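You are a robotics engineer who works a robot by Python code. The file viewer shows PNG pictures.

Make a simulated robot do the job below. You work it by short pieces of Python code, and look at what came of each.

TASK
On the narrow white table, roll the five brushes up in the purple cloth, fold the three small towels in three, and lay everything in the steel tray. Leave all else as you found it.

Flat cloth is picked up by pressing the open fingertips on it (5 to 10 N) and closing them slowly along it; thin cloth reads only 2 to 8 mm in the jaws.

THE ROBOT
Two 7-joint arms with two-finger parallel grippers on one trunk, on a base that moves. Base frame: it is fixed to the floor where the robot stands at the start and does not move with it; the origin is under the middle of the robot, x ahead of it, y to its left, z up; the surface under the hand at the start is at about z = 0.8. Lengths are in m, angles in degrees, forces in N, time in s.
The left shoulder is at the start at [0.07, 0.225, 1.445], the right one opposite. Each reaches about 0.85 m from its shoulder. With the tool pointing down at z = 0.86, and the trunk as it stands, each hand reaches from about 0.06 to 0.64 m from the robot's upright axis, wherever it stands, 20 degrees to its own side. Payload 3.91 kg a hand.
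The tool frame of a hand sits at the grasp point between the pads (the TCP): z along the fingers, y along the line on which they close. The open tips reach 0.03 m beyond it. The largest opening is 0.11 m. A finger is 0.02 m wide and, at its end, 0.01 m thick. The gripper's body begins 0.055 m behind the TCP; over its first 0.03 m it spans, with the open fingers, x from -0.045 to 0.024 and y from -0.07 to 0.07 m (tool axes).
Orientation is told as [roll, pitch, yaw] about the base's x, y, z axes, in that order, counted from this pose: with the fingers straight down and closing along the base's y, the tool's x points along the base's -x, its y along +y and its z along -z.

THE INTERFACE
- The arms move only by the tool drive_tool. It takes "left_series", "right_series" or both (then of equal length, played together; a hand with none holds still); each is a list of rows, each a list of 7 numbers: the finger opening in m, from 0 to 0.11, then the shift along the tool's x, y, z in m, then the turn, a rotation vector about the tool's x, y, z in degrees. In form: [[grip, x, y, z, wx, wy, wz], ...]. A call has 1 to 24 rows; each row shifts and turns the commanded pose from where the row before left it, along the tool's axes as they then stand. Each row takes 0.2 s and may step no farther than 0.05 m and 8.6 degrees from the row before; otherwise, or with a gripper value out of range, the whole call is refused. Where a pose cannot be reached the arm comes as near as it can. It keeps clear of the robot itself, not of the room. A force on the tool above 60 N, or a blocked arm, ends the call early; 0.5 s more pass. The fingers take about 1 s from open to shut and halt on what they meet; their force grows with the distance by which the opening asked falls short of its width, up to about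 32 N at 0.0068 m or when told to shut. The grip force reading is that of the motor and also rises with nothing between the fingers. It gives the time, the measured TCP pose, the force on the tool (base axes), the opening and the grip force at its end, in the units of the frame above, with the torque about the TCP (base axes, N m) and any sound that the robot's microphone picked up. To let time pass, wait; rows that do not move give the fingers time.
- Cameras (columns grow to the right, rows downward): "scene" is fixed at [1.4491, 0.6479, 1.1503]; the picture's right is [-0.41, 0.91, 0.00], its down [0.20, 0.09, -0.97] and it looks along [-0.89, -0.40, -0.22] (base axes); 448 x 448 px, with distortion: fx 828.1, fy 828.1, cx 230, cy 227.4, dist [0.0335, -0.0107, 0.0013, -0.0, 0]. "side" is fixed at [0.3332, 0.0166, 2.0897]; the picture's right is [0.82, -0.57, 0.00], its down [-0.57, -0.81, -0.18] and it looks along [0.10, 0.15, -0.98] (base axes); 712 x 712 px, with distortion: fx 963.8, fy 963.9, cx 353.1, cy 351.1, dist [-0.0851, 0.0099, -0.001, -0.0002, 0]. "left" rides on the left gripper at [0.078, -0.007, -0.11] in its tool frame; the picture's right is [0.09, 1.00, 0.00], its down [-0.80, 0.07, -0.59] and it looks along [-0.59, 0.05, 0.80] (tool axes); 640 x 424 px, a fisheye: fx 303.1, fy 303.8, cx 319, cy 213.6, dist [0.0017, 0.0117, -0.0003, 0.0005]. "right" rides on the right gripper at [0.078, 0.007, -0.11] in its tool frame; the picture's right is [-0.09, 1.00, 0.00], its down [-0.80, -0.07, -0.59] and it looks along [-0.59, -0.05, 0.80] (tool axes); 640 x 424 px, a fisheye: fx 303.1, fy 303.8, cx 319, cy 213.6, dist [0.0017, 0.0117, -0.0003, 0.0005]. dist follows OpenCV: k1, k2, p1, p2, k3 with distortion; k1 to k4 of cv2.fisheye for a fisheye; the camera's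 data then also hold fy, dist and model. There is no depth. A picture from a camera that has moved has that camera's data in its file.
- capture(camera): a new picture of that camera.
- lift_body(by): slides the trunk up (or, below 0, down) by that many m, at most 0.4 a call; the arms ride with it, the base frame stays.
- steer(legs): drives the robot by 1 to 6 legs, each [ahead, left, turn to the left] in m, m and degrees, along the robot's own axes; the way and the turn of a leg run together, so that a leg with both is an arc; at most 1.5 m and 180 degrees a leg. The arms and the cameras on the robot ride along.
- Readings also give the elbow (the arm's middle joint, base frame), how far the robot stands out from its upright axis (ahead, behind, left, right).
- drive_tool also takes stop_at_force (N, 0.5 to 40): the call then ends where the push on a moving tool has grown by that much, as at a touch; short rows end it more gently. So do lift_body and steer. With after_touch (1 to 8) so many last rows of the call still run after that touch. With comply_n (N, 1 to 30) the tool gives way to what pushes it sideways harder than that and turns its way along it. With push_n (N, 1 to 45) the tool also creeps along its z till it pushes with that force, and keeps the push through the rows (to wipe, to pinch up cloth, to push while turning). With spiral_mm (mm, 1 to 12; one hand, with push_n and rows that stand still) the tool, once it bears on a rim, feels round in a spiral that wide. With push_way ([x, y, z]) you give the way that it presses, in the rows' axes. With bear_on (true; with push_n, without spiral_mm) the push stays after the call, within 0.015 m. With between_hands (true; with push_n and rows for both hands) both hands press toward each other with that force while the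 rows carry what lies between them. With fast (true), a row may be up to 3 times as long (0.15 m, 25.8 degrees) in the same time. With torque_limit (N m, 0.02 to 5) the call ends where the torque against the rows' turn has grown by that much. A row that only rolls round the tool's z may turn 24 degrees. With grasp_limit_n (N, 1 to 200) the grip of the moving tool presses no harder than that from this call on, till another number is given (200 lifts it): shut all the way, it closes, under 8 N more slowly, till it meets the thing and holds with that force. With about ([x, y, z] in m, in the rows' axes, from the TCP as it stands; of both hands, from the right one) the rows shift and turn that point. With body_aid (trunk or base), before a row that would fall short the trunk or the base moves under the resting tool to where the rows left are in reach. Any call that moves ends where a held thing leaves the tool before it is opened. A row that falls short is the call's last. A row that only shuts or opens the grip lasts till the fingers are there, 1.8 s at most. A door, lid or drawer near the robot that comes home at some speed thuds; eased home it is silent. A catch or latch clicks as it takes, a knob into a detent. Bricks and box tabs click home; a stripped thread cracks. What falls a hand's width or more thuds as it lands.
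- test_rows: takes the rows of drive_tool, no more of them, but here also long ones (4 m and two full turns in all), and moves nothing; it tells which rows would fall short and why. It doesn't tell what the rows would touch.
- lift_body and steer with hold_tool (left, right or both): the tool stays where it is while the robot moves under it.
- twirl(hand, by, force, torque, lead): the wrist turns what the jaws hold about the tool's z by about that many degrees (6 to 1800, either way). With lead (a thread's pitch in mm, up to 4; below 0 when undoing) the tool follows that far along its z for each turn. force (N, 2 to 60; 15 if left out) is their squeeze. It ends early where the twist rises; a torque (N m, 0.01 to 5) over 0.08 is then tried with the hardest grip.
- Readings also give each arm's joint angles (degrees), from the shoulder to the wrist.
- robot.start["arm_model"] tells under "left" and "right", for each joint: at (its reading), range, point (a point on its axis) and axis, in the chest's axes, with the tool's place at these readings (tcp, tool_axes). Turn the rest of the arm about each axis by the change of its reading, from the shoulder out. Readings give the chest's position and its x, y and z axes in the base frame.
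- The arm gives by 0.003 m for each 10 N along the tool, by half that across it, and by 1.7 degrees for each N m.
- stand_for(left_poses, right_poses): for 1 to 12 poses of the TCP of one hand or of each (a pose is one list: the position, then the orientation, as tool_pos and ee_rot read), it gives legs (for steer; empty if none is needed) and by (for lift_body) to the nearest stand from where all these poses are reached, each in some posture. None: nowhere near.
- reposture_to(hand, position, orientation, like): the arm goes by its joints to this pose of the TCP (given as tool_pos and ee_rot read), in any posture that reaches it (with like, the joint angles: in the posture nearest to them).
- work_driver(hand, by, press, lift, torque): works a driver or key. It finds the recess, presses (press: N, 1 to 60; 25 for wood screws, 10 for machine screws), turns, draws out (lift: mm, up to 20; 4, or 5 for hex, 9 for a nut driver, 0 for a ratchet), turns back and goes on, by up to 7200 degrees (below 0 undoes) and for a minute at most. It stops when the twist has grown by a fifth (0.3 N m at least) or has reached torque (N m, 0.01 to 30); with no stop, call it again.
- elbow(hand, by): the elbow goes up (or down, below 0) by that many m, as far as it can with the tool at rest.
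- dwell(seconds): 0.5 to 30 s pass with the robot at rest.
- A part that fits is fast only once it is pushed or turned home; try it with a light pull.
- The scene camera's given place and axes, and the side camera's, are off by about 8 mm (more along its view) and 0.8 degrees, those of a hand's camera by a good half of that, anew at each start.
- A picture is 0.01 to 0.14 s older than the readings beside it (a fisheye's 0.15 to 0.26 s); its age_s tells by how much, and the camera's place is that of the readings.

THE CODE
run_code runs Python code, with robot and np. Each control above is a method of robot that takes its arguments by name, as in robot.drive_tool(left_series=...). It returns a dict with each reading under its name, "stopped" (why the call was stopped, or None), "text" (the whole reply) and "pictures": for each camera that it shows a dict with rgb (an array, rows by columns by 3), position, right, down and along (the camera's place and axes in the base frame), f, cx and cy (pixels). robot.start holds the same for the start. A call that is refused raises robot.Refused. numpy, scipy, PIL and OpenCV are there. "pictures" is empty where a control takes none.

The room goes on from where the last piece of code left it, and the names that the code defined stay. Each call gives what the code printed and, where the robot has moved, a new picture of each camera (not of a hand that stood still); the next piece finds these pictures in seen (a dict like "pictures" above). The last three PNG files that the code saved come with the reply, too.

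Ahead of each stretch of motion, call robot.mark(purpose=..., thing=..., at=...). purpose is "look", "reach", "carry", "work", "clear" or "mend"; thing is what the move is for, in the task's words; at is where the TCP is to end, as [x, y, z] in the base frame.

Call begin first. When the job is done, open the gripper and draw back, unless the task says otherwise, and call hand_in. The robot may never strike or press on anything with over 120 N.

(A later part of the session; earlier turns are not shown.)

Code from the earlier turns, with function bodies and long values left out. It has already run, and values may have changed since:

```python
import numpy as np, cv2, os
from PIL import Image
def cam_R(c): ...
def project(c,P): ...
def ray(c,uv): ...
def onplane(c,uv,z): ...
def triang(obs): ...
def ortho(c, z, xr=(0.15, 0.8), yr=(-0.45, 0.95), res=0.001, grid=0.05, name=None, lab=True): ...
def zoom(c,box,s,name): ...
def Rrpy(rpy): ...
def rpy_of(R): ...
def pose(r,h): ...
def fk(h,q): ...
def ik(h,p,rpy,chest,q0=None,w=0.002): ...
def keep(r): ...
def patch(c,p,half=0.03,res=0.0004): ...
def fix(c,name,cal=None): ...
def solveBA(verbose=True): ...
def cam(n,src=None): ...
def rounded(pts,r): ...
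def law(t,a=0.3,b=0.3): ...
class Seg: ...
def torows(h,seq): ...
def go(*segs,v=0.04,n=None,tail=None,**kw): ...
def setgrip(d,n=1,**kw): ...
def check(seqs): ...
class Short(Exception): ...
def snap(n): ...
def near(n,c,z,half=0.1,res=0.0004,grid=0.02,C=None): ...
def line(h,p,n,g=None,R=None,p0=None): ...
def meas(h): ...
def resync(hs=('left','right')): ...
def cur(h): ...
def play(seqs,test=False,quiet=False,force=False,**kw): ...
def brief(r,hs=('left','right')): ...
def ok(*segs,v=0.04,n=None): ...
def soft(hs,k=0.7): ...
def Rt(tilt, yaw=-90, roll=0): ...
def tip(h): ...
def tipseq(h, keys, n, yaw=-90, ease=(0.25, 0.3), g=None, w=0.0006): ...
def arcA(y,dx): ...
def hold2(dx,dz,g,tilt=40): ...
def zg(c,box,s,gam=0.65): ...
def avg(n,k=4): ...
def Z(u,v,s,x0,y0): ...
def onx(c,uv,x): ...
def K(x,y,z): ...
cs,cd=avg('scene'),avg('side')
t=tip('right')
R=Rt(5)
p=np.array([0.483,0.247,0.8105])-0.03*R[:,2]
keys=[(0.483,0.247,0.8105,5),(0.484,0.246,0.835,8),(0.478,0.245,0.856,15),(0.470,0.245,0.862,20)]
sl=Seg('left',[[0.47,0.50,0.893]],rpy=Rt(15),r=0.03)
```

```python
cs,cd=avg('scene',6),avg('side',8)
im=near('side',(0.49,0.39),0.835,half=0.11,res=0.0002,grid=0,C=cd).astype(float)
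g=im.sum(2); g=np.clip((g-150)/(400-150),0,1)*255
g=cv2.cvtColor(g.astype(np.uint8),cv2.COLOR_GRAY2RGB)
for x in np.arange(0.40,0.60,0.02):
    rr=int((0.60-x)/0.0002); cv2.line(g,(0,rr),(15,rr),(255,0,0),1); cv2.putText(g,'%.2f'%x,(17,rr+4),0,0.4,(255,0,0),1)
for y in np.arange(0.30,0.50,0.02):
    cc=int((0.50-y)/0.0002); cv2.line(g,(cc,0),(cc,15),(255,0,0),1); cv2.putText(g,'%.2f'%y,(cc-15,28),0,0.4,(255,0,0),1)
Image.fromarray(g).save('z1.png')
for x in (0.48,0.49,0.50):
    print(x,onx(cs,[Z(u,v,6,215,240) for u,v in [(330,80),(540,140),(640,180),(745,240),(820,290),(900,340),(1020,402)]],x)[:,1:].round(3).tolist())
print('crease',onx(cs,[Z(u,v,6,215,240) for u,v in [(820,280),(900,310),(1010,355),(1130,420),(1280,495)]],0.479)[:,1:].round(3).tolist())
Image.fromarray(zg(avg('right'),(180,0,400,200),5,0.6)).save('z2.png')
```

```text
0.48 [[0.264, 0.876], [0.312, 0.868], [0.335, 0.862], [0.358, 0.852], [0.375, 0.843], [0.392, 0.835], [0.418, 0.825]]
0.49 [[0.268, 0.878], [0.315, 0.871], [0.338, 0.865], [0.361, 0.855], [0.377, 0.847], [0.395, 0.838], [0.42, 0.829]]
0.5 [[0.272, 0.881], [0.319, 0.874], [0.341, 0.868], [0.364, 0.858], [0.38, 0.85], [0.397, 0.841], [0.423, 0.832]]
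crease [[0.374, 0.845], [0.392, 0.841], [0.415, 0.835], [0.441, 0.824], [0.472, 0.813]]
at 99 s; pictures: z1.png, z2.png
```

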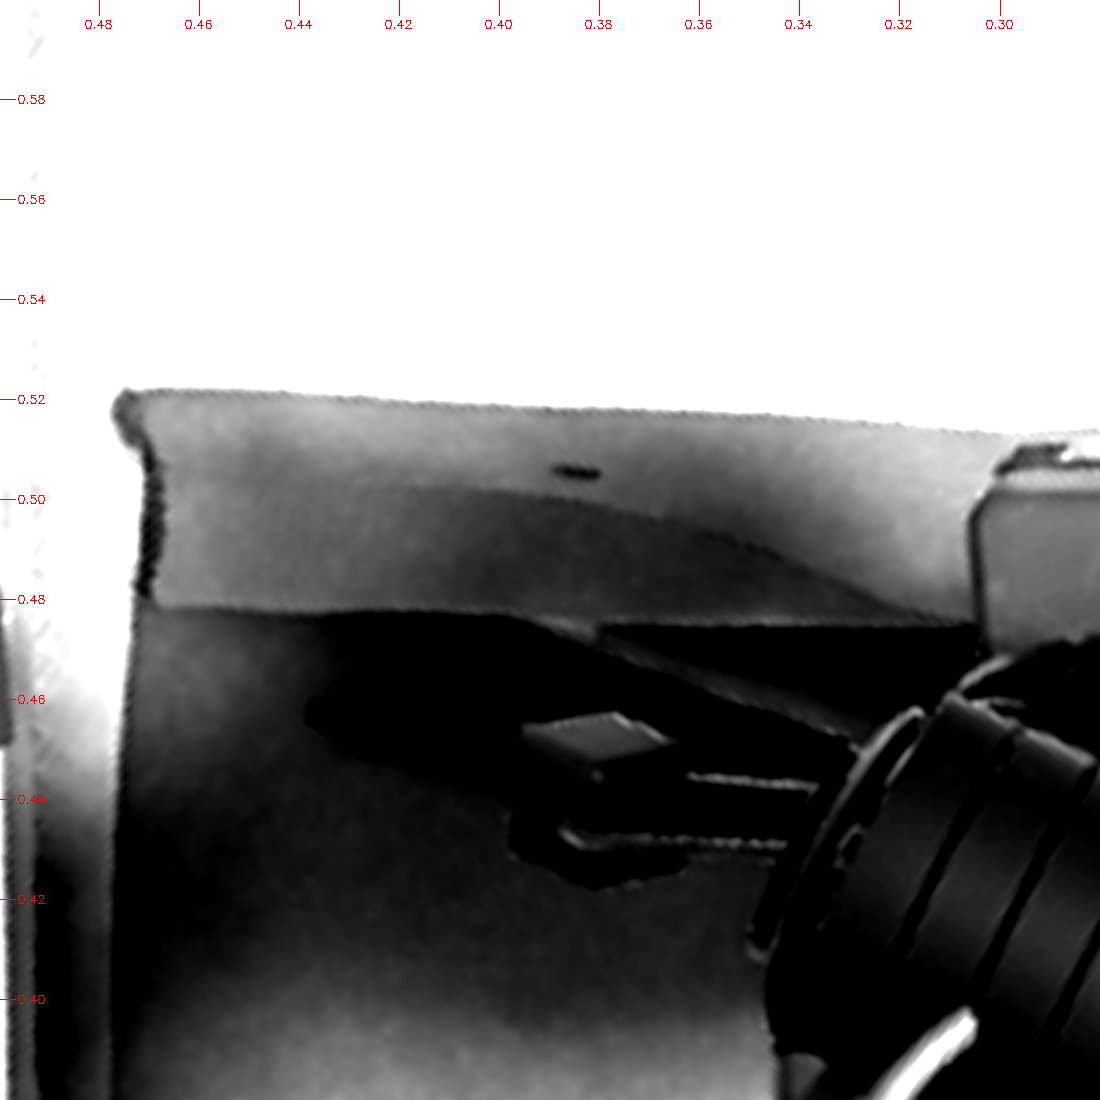

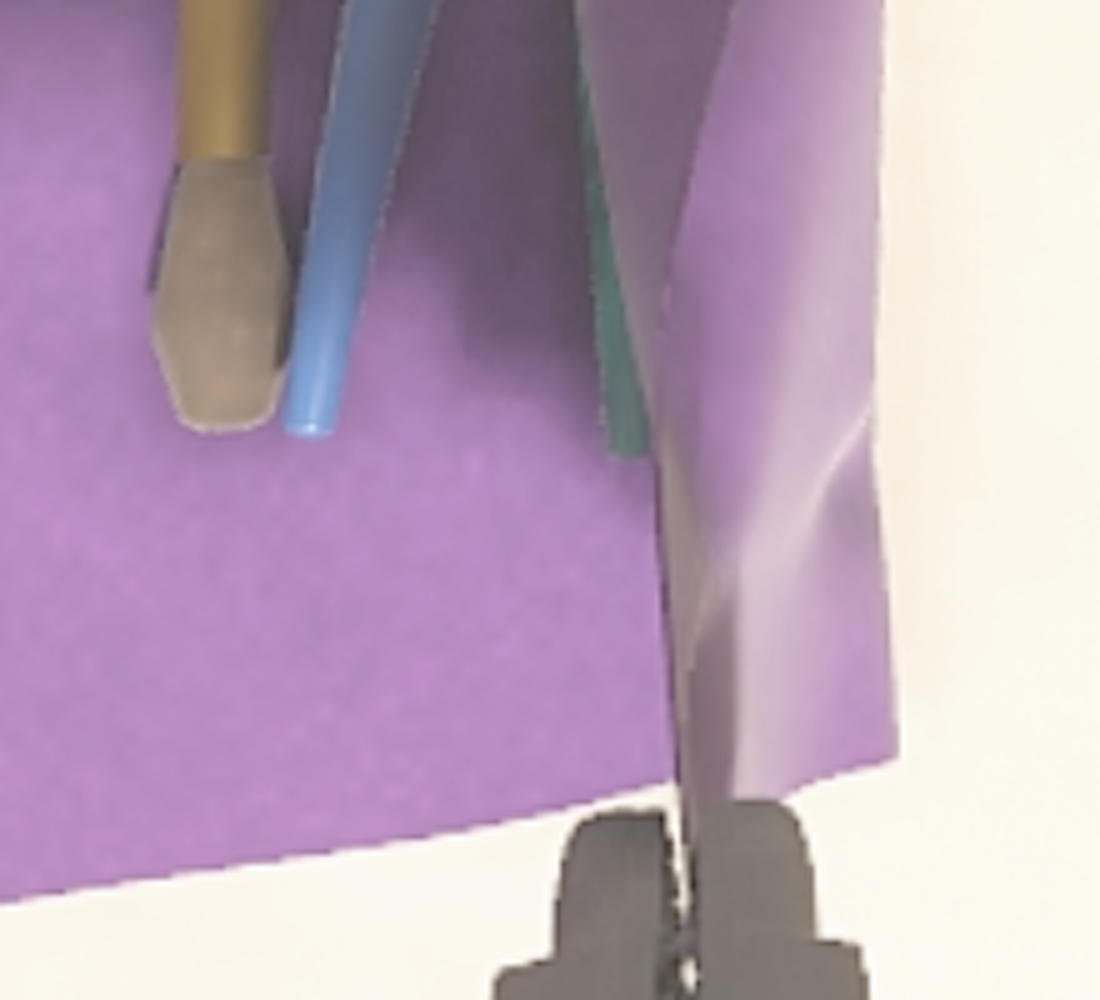

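```python
soft(['left'])
robot.mark(purpose='mend',thing='raised edge of the purple cloth',at=[0.48,0.36,0.879])
t=tip('left')
keys=[tuple(t)+(15,0),(0.480,0.44,0.884,9,-14),(0.480,0.37,0.884,2,-27),(0.480,0.348,0.866,0,-30),(0.480,0.343,0.853,0,-30)]
sq=tipseq('left',keys,11,g=0.036)
print(check({'left':sq}))
r=play({'left':sq})
Image.fromarray(np.vstack([zg(snap('scene'),(230,220,410,330),6,0.9)[:,:1080],zg(snap('left'),(230,60,410,240),6,0.6)])).save('z2.png')
```

```text
every row is in reach
L [0.4798 0.3581 0.8789] [0.2, -29.9, -90.1] F [-0.4, 2.3, -2.4] w 0.0357 gf 0.0 q [ 33  27 -57  88 -63 -24  30]
 t 101.3 stopped None base [0.058, 0.3585, -0.5] chest z 1.3451
   miss left [-0.2  0.1 -0.1]
at 102 s; pictures: scene, left, side, z2.png
```

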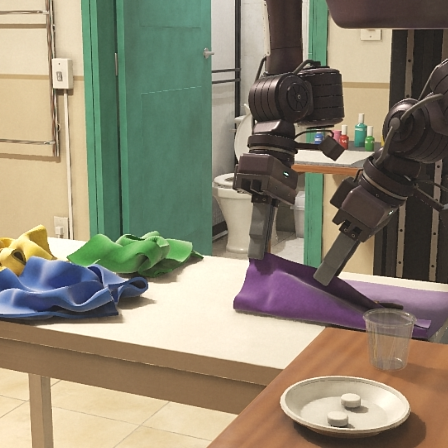

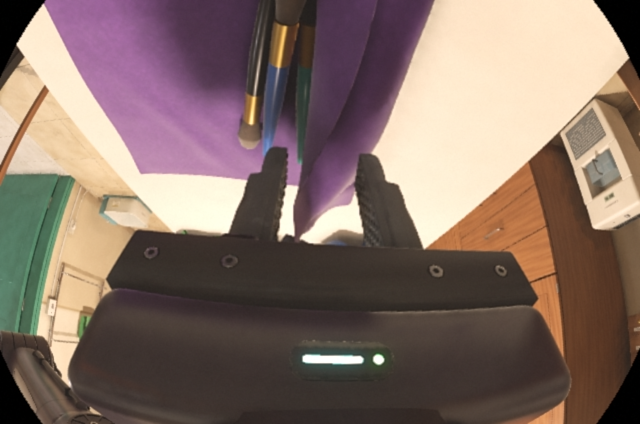

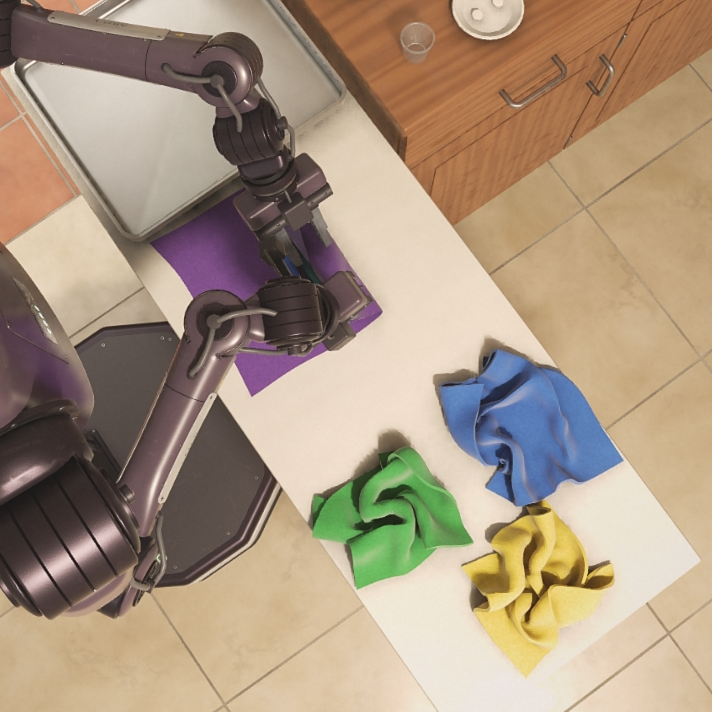

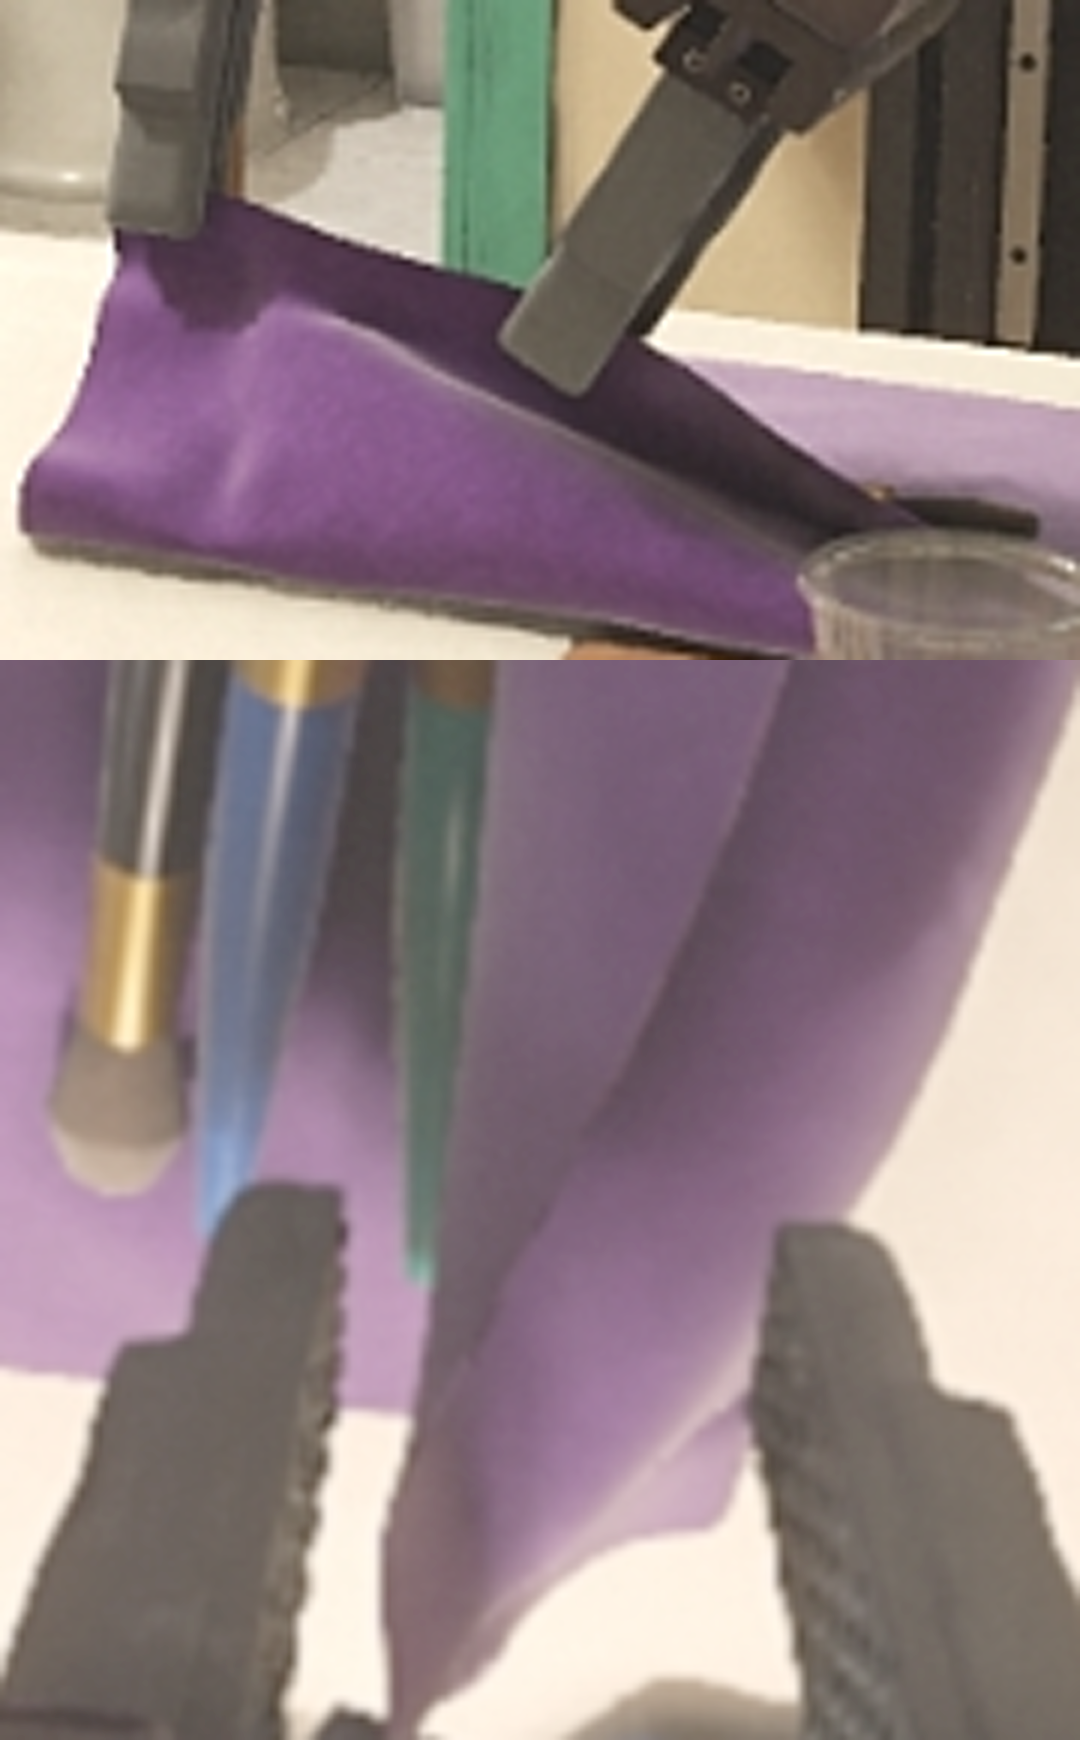

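```python
R=Rt(0,-90,-30); p=np.array([0.479,0.344,0.8515])-0.03*R[:,2]
play({'left':[(p,R,0.036),(p,R,0.007)]},quiet=True)
keys=[(0.479,0.344,0.8515,0,-30),(0.480,0.375,0.846,3,-26),(0.481,0.41,0.840,6,-20),(0.482,0.432,0.837,8,-16)]
r=play({'left':tipseq('left',keys,12,g=0.007)})
Image.fromarray(np.vstack([zg(snap('scene'),(230,220,448,340),5,0.9)[:,:1080],zg(snap('left'),(230,40,410,220),6,0.6)])).save('z2.png')
```

```text
L [0.4781 0.4404 0.865 ] [7.9, -16.0, -90.2] F [-1.7, 0.2, -3.3] w 0.0066 gf 0.1 q [ 31  36 -59  97 -62 -37  32]
 t 107.4 stopped None base [0.058, 0.3585, -0.5] chest z 1.3451
   miss left [ 0.3  0.2 -0.6]
at 107 s; pictures: scene, left, side, z2.png
```

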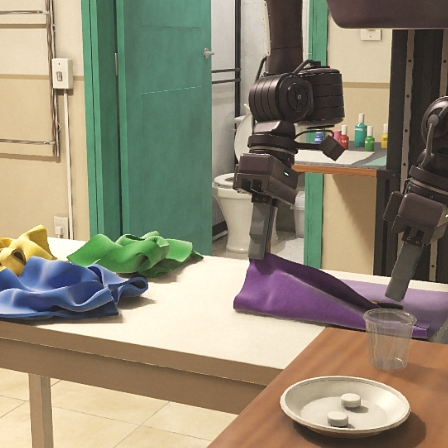

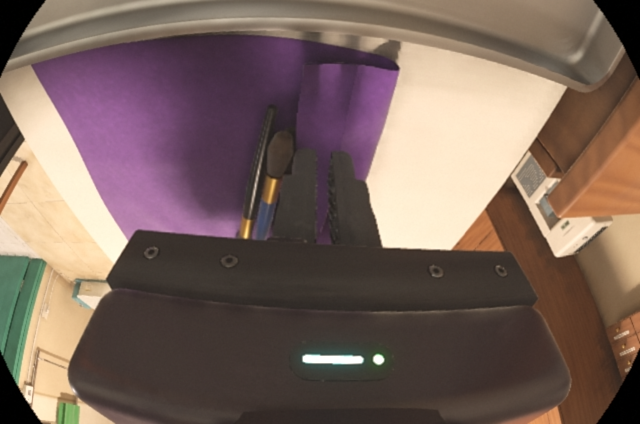

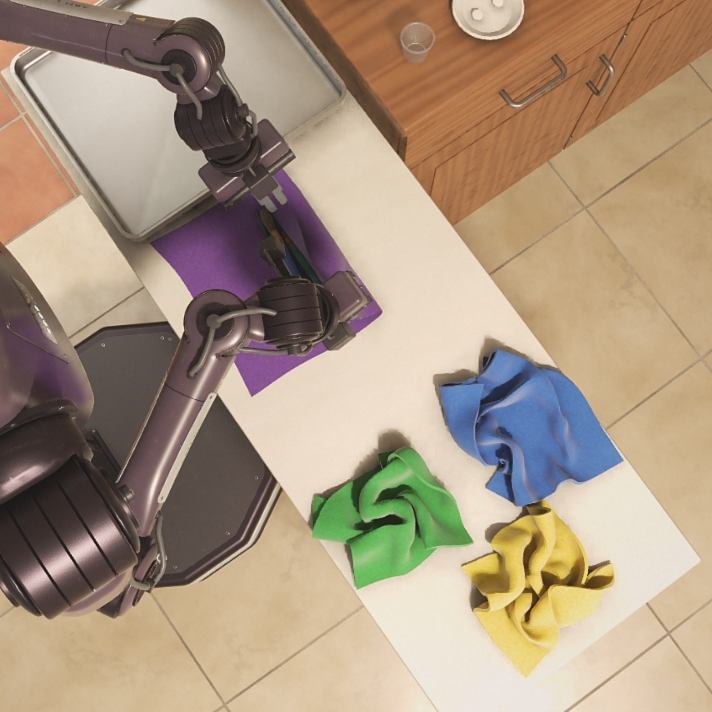

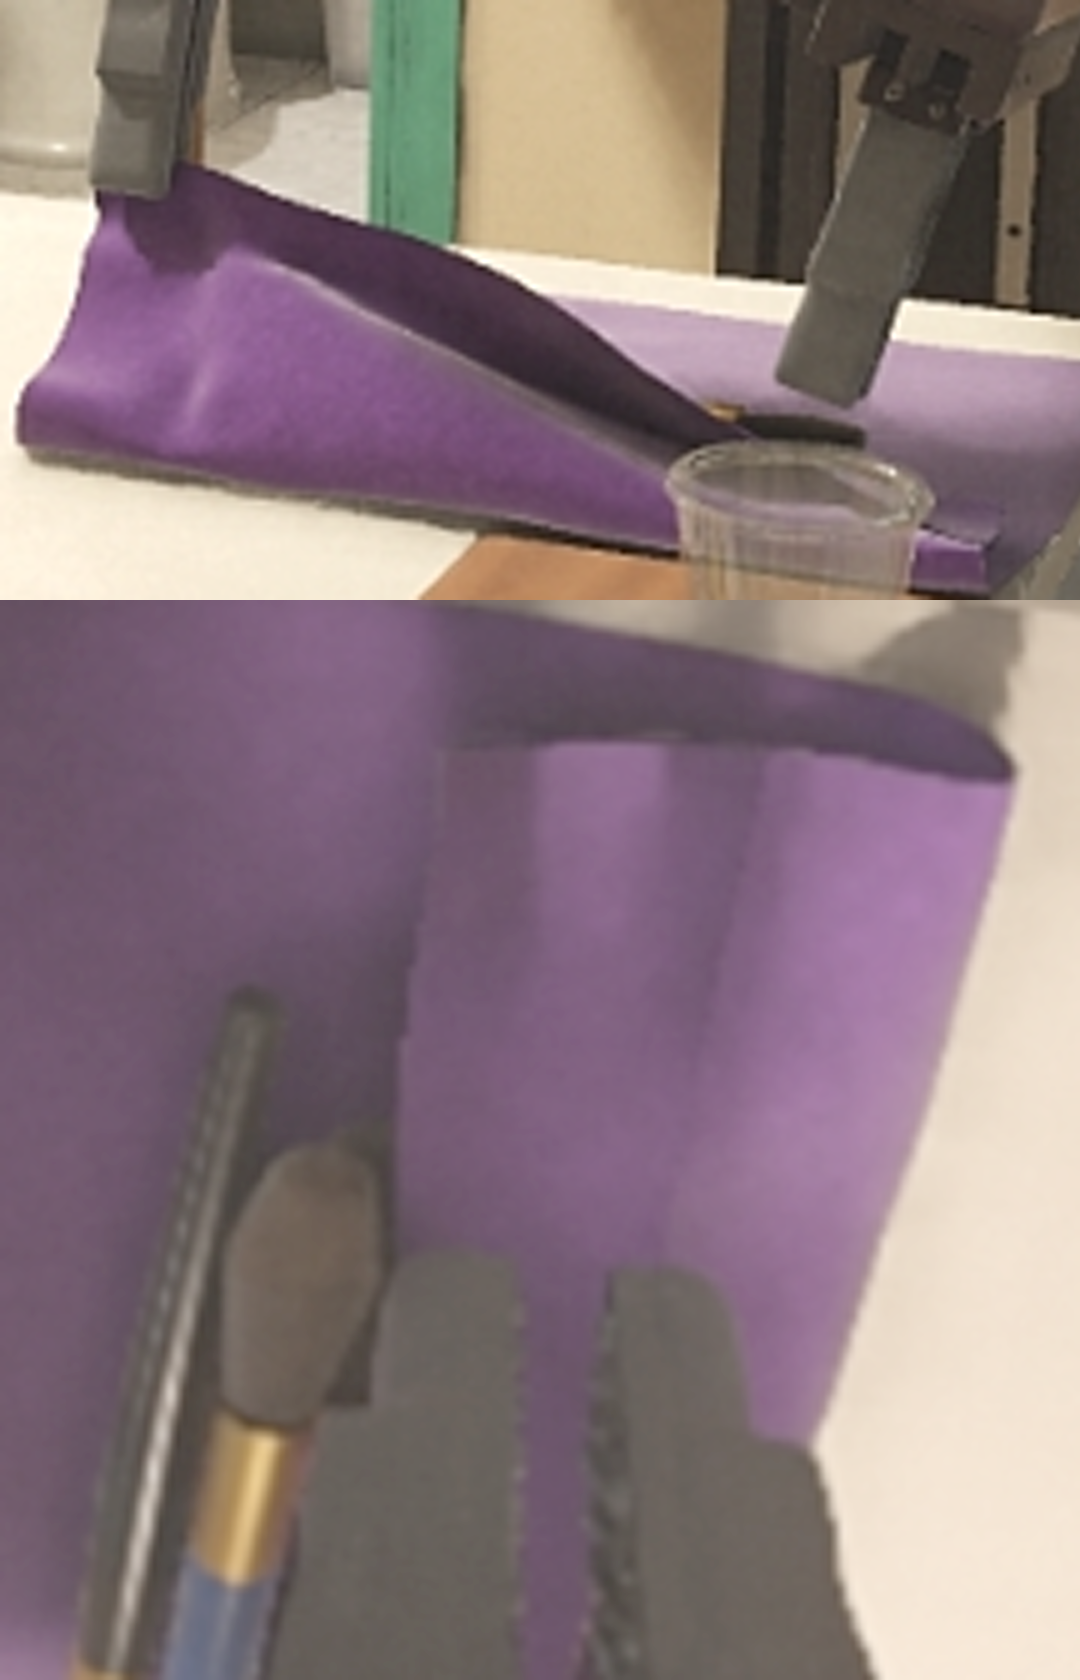

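```python
keysR=[(0.470,0.245,0.862,20),(0.462,0.247,0.872,22),(0.450,0.250,0.880,25)]
keysL=[(0.482,0.432,0.837,8,-16),(0.478,0.432,0.860,8,-18),(0.470,0.425,0.875,8,-20)]
r=play({'right':tipseq('right',keysR,7),'left':tipseq('left',keysL,7,g=0.036)})
Image.fromarray(np.vstack([zg(snap('scene'),(230,220,448,340),5,0.9)[:,:1080],zg(snap('left'),(230,60,410,240),6,0.6)])).save('z2.png')
Image.fromarray(zg(snap('right'),(180,0,400,200),5,0.6)).save('z1.png')
```

```text
R [0.4367 0.2492 0.9066] [24.7, 0.1, -90.0] F [0.7, 0.2, -0.8] w 0.0018 gf 19.0 q [-19   5 -34 118  58 -67  63]
L [0.4657 0.4362 0.903 ] [7.9, -19.9, -90.1] F [-3.1, 1.4, -2.8] w 0.0356 gf 0.0 q [ 30  40 -56 105 -66 -34  37]
 t 109.2 stopped None base [0.058, 0.3585, -0.5] chest z 1.3451
   miss right [-0.6 -0.8 -0.6]
   miss left [-0.1  1.   0.1]
at 112 s; pictures: scene, right, left, side, z2.png, z1.png
```

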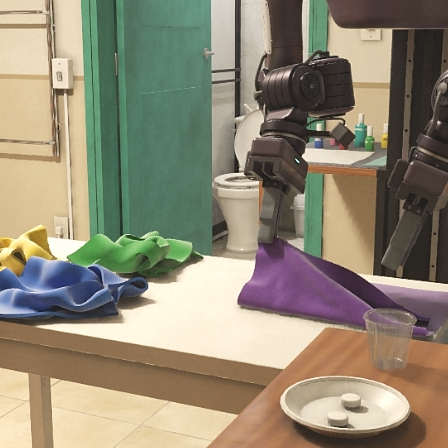

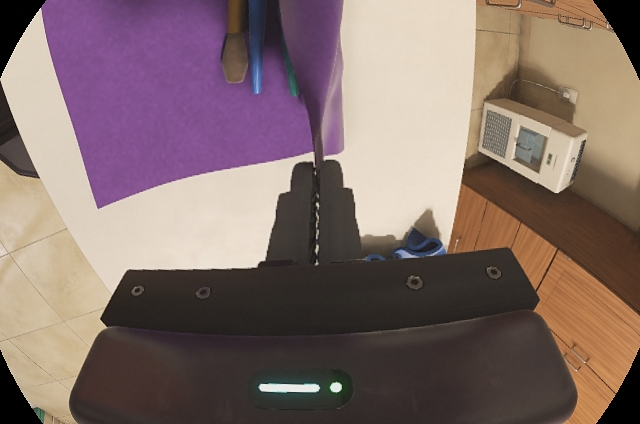

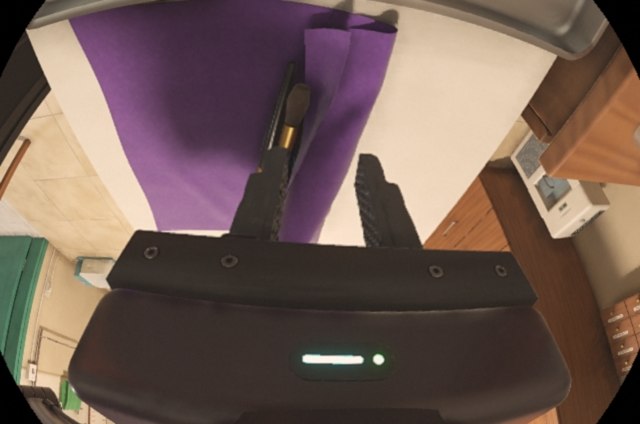

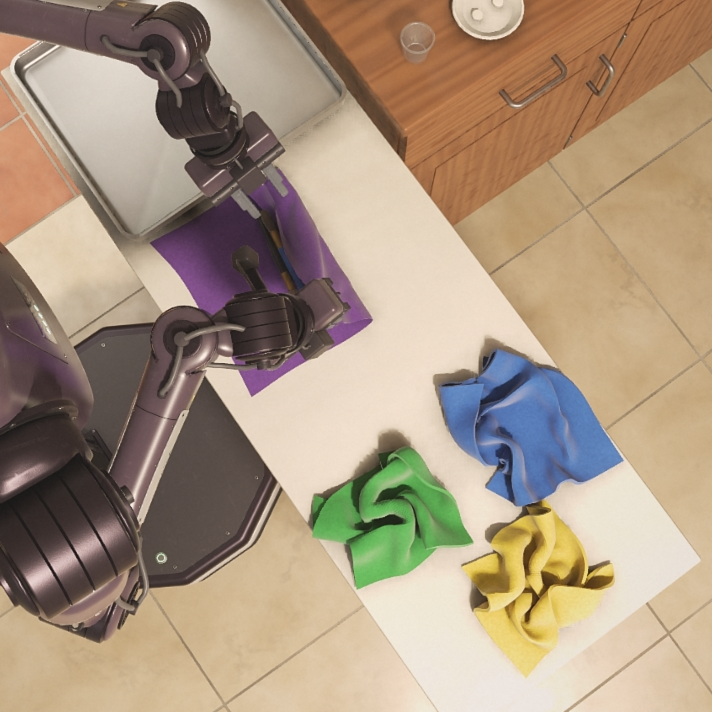

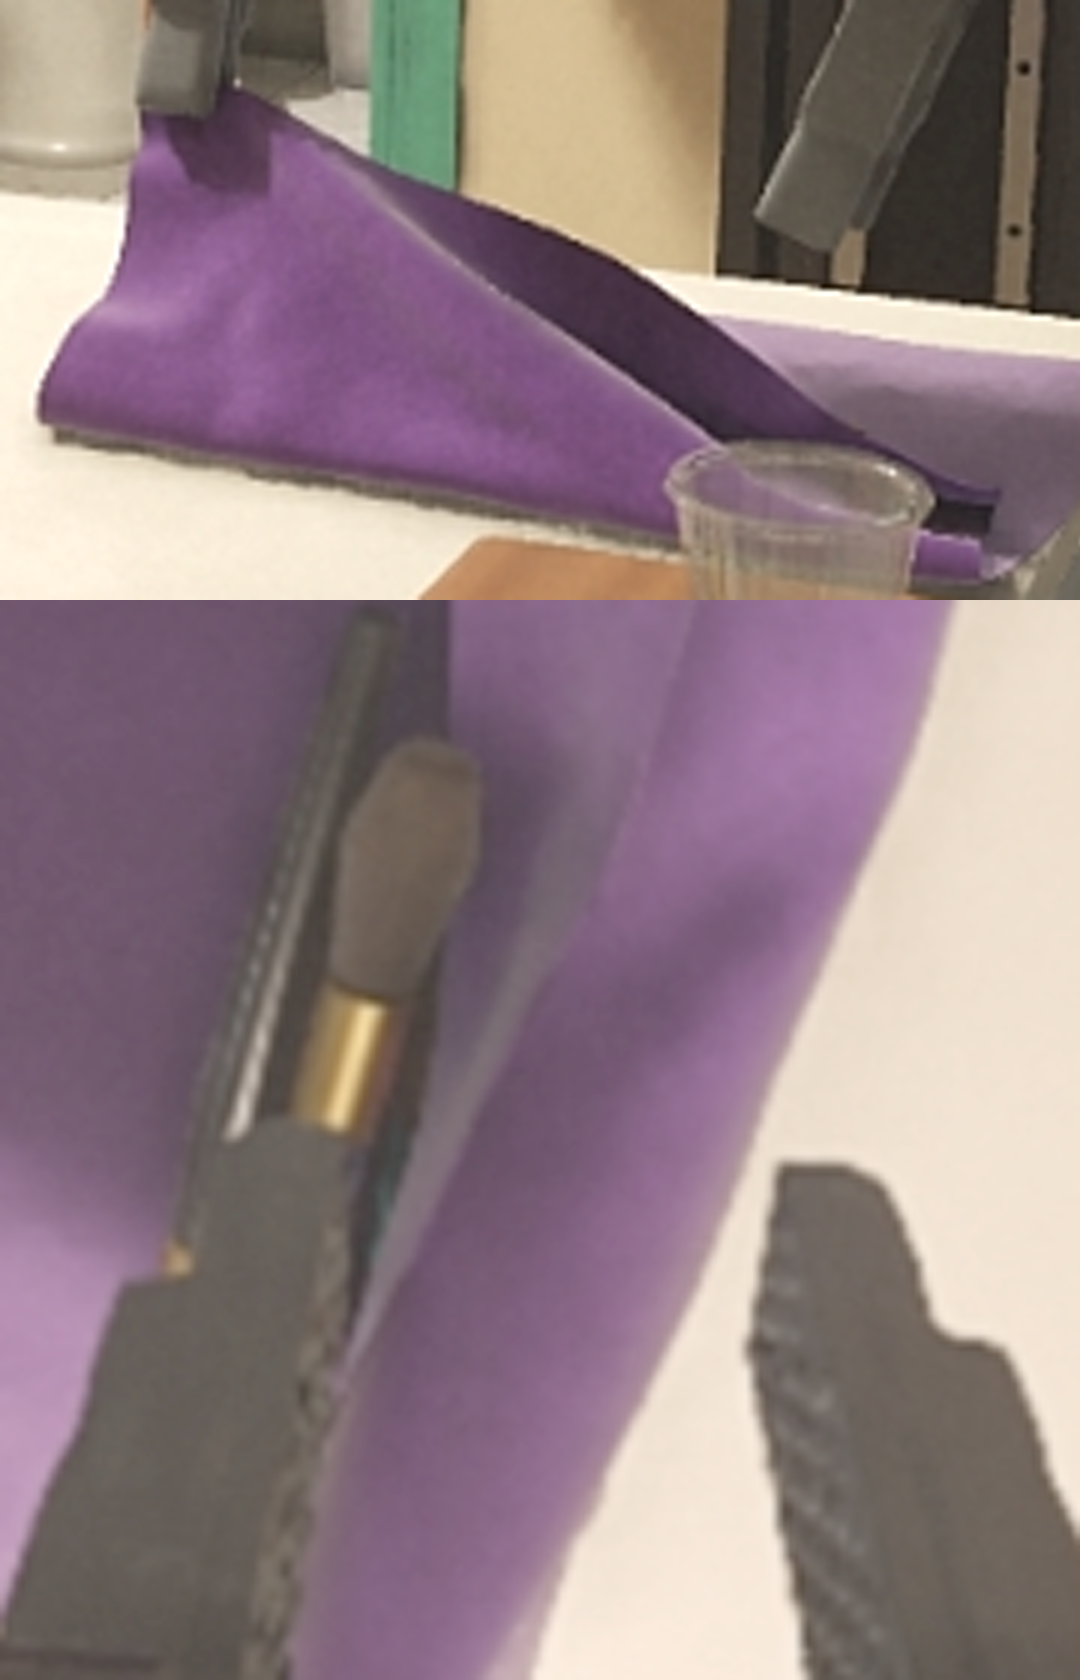

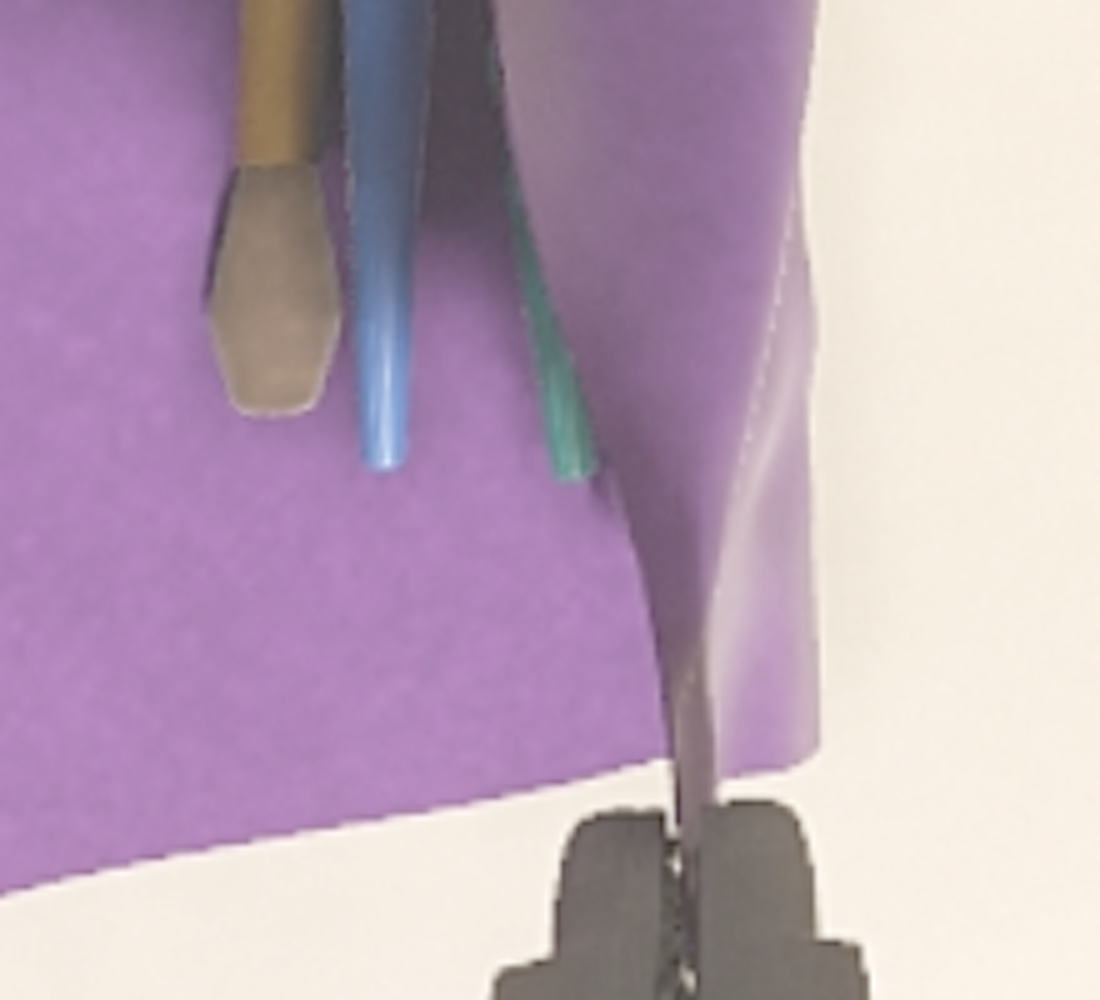

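```python
cs,cl,cd=snap('scene'),snap('left'),snap('side')
Image.fromarray(zg(cl,(260,10,420,200),6,0.6)).save('z1.png')
Image.fromarray(zg(cs,(300,240,448,350),8,0.8)).save('z2.png')
Image.fromarray(zg(cd,(240,150,380,330),6,0.6)).save('z3.png')
```

```text
at 112 s; pictures: z1.png, z2.png, z3.png
```

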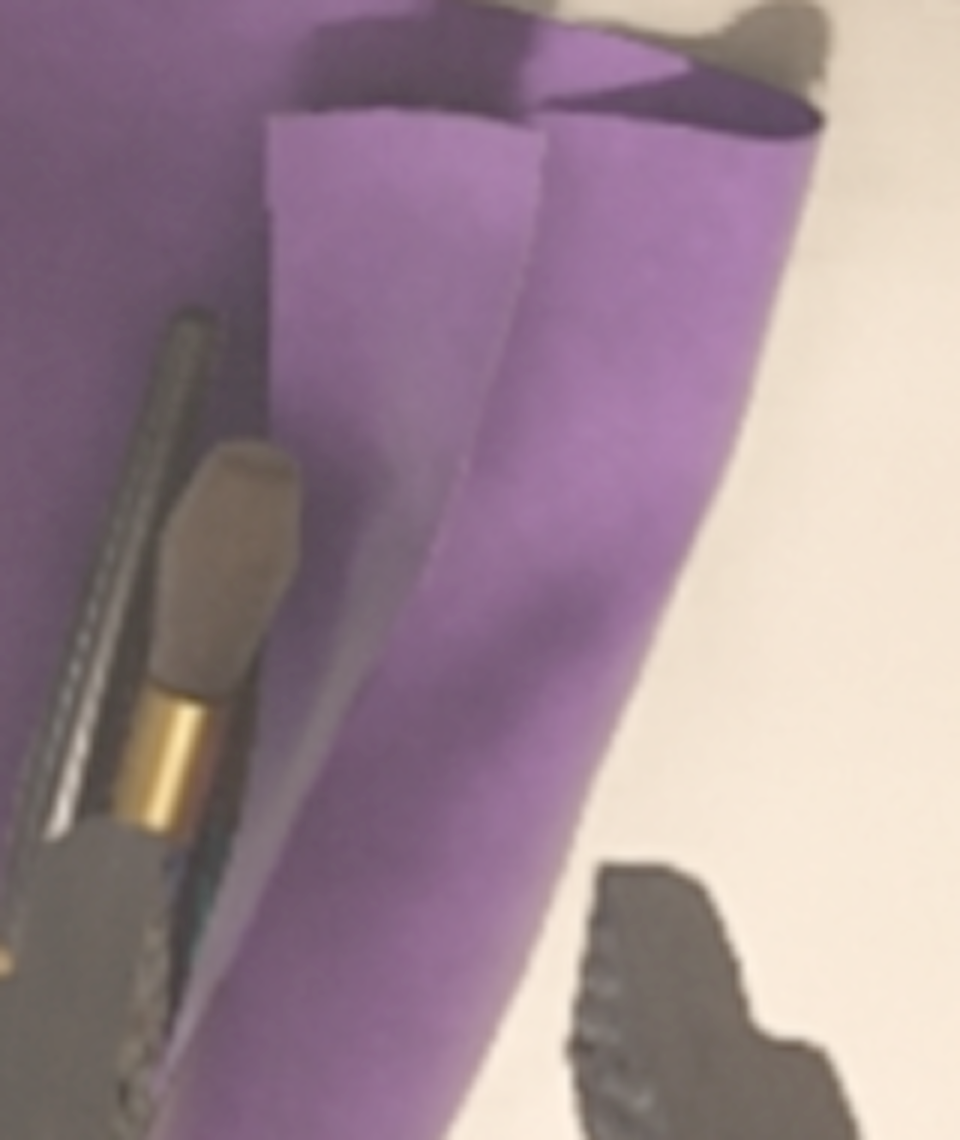

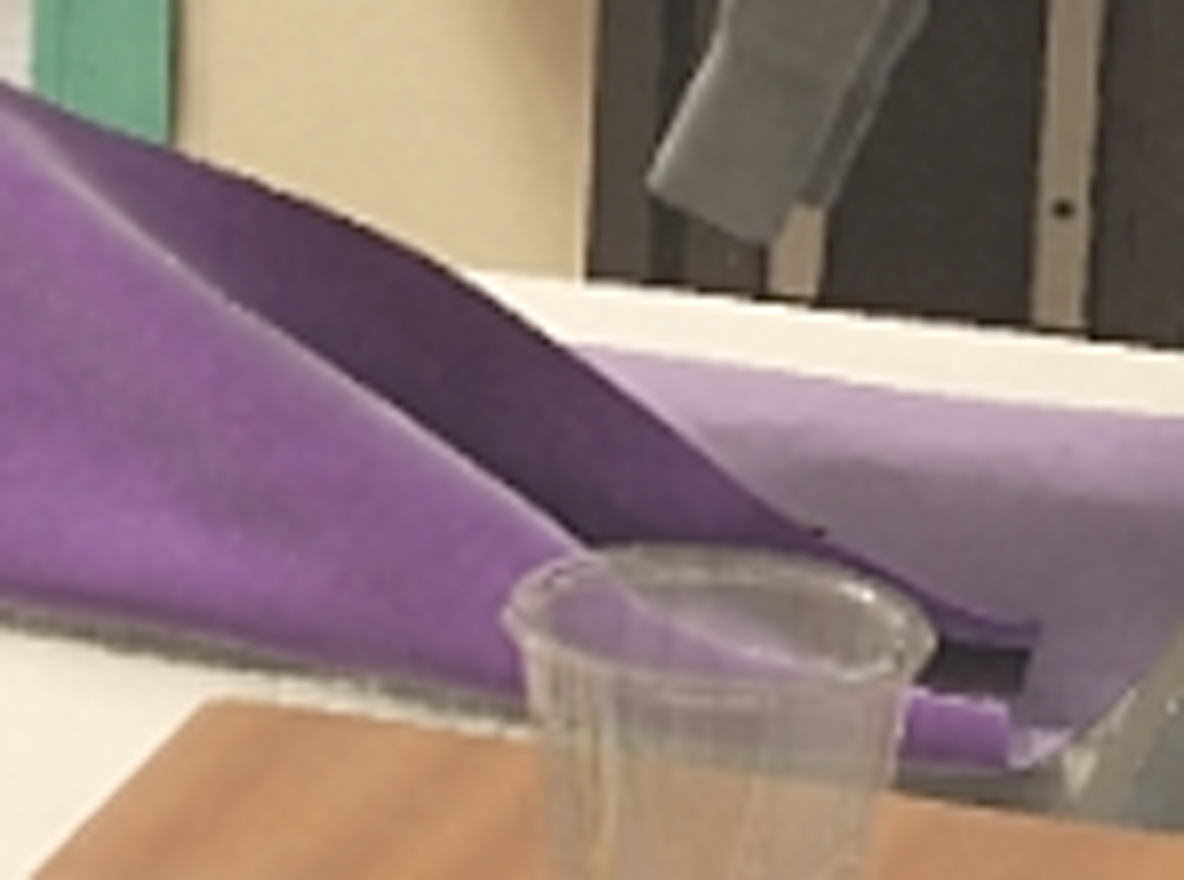

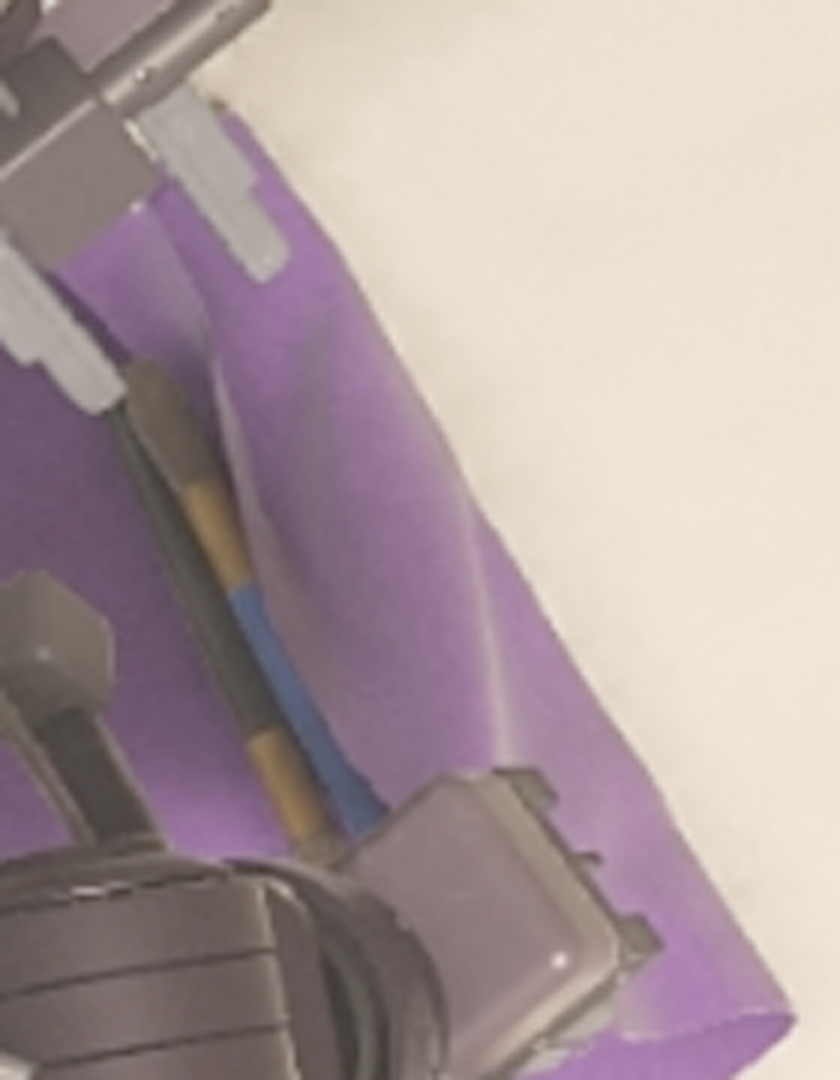

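```python
def dense(pts,n=200):
    P=np.array(pts,float); d=np.r_[0,np.cumsum(np.linalg.norm(np.diff(P,axis=0),axis=1))]; t=np.linspace(0,d[-1],n)
    return np.c_[np.interp(t,d,P[:,0]),np.interp(t,d,P[:,1])]
def curve3d(c1,p1,c2,p2):
    D=dense(p2); out=[]
    for a in p1:
        res=[triang([(c1,a),(c2,b)]) for b in D]; i=int(np.argmin([x[1][0] for x in res])); out.append((res[i][0].round(4),round(res[i][1][0],4)))
    return out
L=[Z(u,v,6,260,10) for u,v in [(545,130),(520,290),(470,470),(410,620),(340,730),(260,880),(190,1030),(150,1130)]]
Sx=[Z(u,v,8,300,240) for u,v in [(1035,648),(930,625),(820,540),(740,490),(660,420),(560,340),(440,260),(300,200),(170,148)]]
for p in curve3d(cs,Sx,cl,L): print(p)
print('blue head',triang([(cl,Z(255,445,6,260,10)),(cd,Z(135,362,6,240,150))]))
```

```text
(array([0.4854, 0.474 , 0.8174]), 0.0001)
(array([0.4856, 0.4582, 0.8187]), 0.0001)
(array([0.4812, 0.4398, 0.8282]), 0.0001)
(array([0.4768, 0.4261, 0.833 ]), 0.0001)
(array([0.4688, 0.4112, 0.8399]), 0.0)
(array([0.4606, 0.3927, 0.848 ]), 0.0001)
(array([0.4528, 0.3707, 0.8561]), 0.0003)
(array([0.4531, 0.3527, 0.8552]), 0.0101)
(array([0.4537, 0.3359, 0.8541]), 0.019)
blue head (array([0.46257152, 0.43978118, 0.81789867]), [0.0009636241281826967, 0.0009636241281826463])
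at 112 s; pictures: none, as the robot has not moved
```

```python
keysL=[(0.470,0.425,0.875,8,-20),(0.470,0.418,0.850,4,-23),(0.470,0.411,0.8305,2,-25)]
sq=tipseq('left',keysL,6,g=0.036)
r=play({'left':sq+[(sq[-1][0],sq[-1][1],0.0)]},grasp_limit_n=20)
keysL=[(0.470,0.411,0.8305,2,-25),(0.470,0.416,0.850,8,-15),(0.466,0.420,0.868,16,-4)]
keysR=[(0.450,0.250,0.880,25),(0.455,0.249,0.875,22),(0.460,0.248,0.870,20)]
if r['left_gripper_width']>0.001:
    r=play({'left':tipseq('left',keysL,9),'right':tipseq('right',keysR,9)})
Image.fromarray(zg(snap('scene'),(230,220,448,340),5,0.9)).save('z2.png')
```

```text
L [0.4686 0.4243 0.8576] [2.1, -25.1, -90.2] F [-0.9, 1.6, -2.3] w 0.0018 gf 23.8 q [ 29  36 -56  93 -61 -26  27]
 t 114.8 stopped None base [0.058, 0.3585, -0.5] chest z 1.3451
   miss left [-0.4  0.6 -0.1]
L [0.458  0.4225 0.8965] [15.9, -4.2, -90.3] F [1.1, 0.0, -2.2] w 0.0018 gf 19.2 q [ 34  30 -63 104 -74 -58  48]
R [0.4494 0.2475 0.8978] [20.2, 0.1, -89.9] F [0.6, -1.0, 0.1] w 0.0018 gf 19.2 q [-13   5 -34 113  60 -74  62]
 t 117.3 stopped None base [0.058, 0.3585, -0.5] chest z 1.3451
   miss left [ 0.3  0.5 -0.3]
   miss right [-0.3 -0.5 -0.4]
at 118 s; pictures: scene, right, left, side, z2.png
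```

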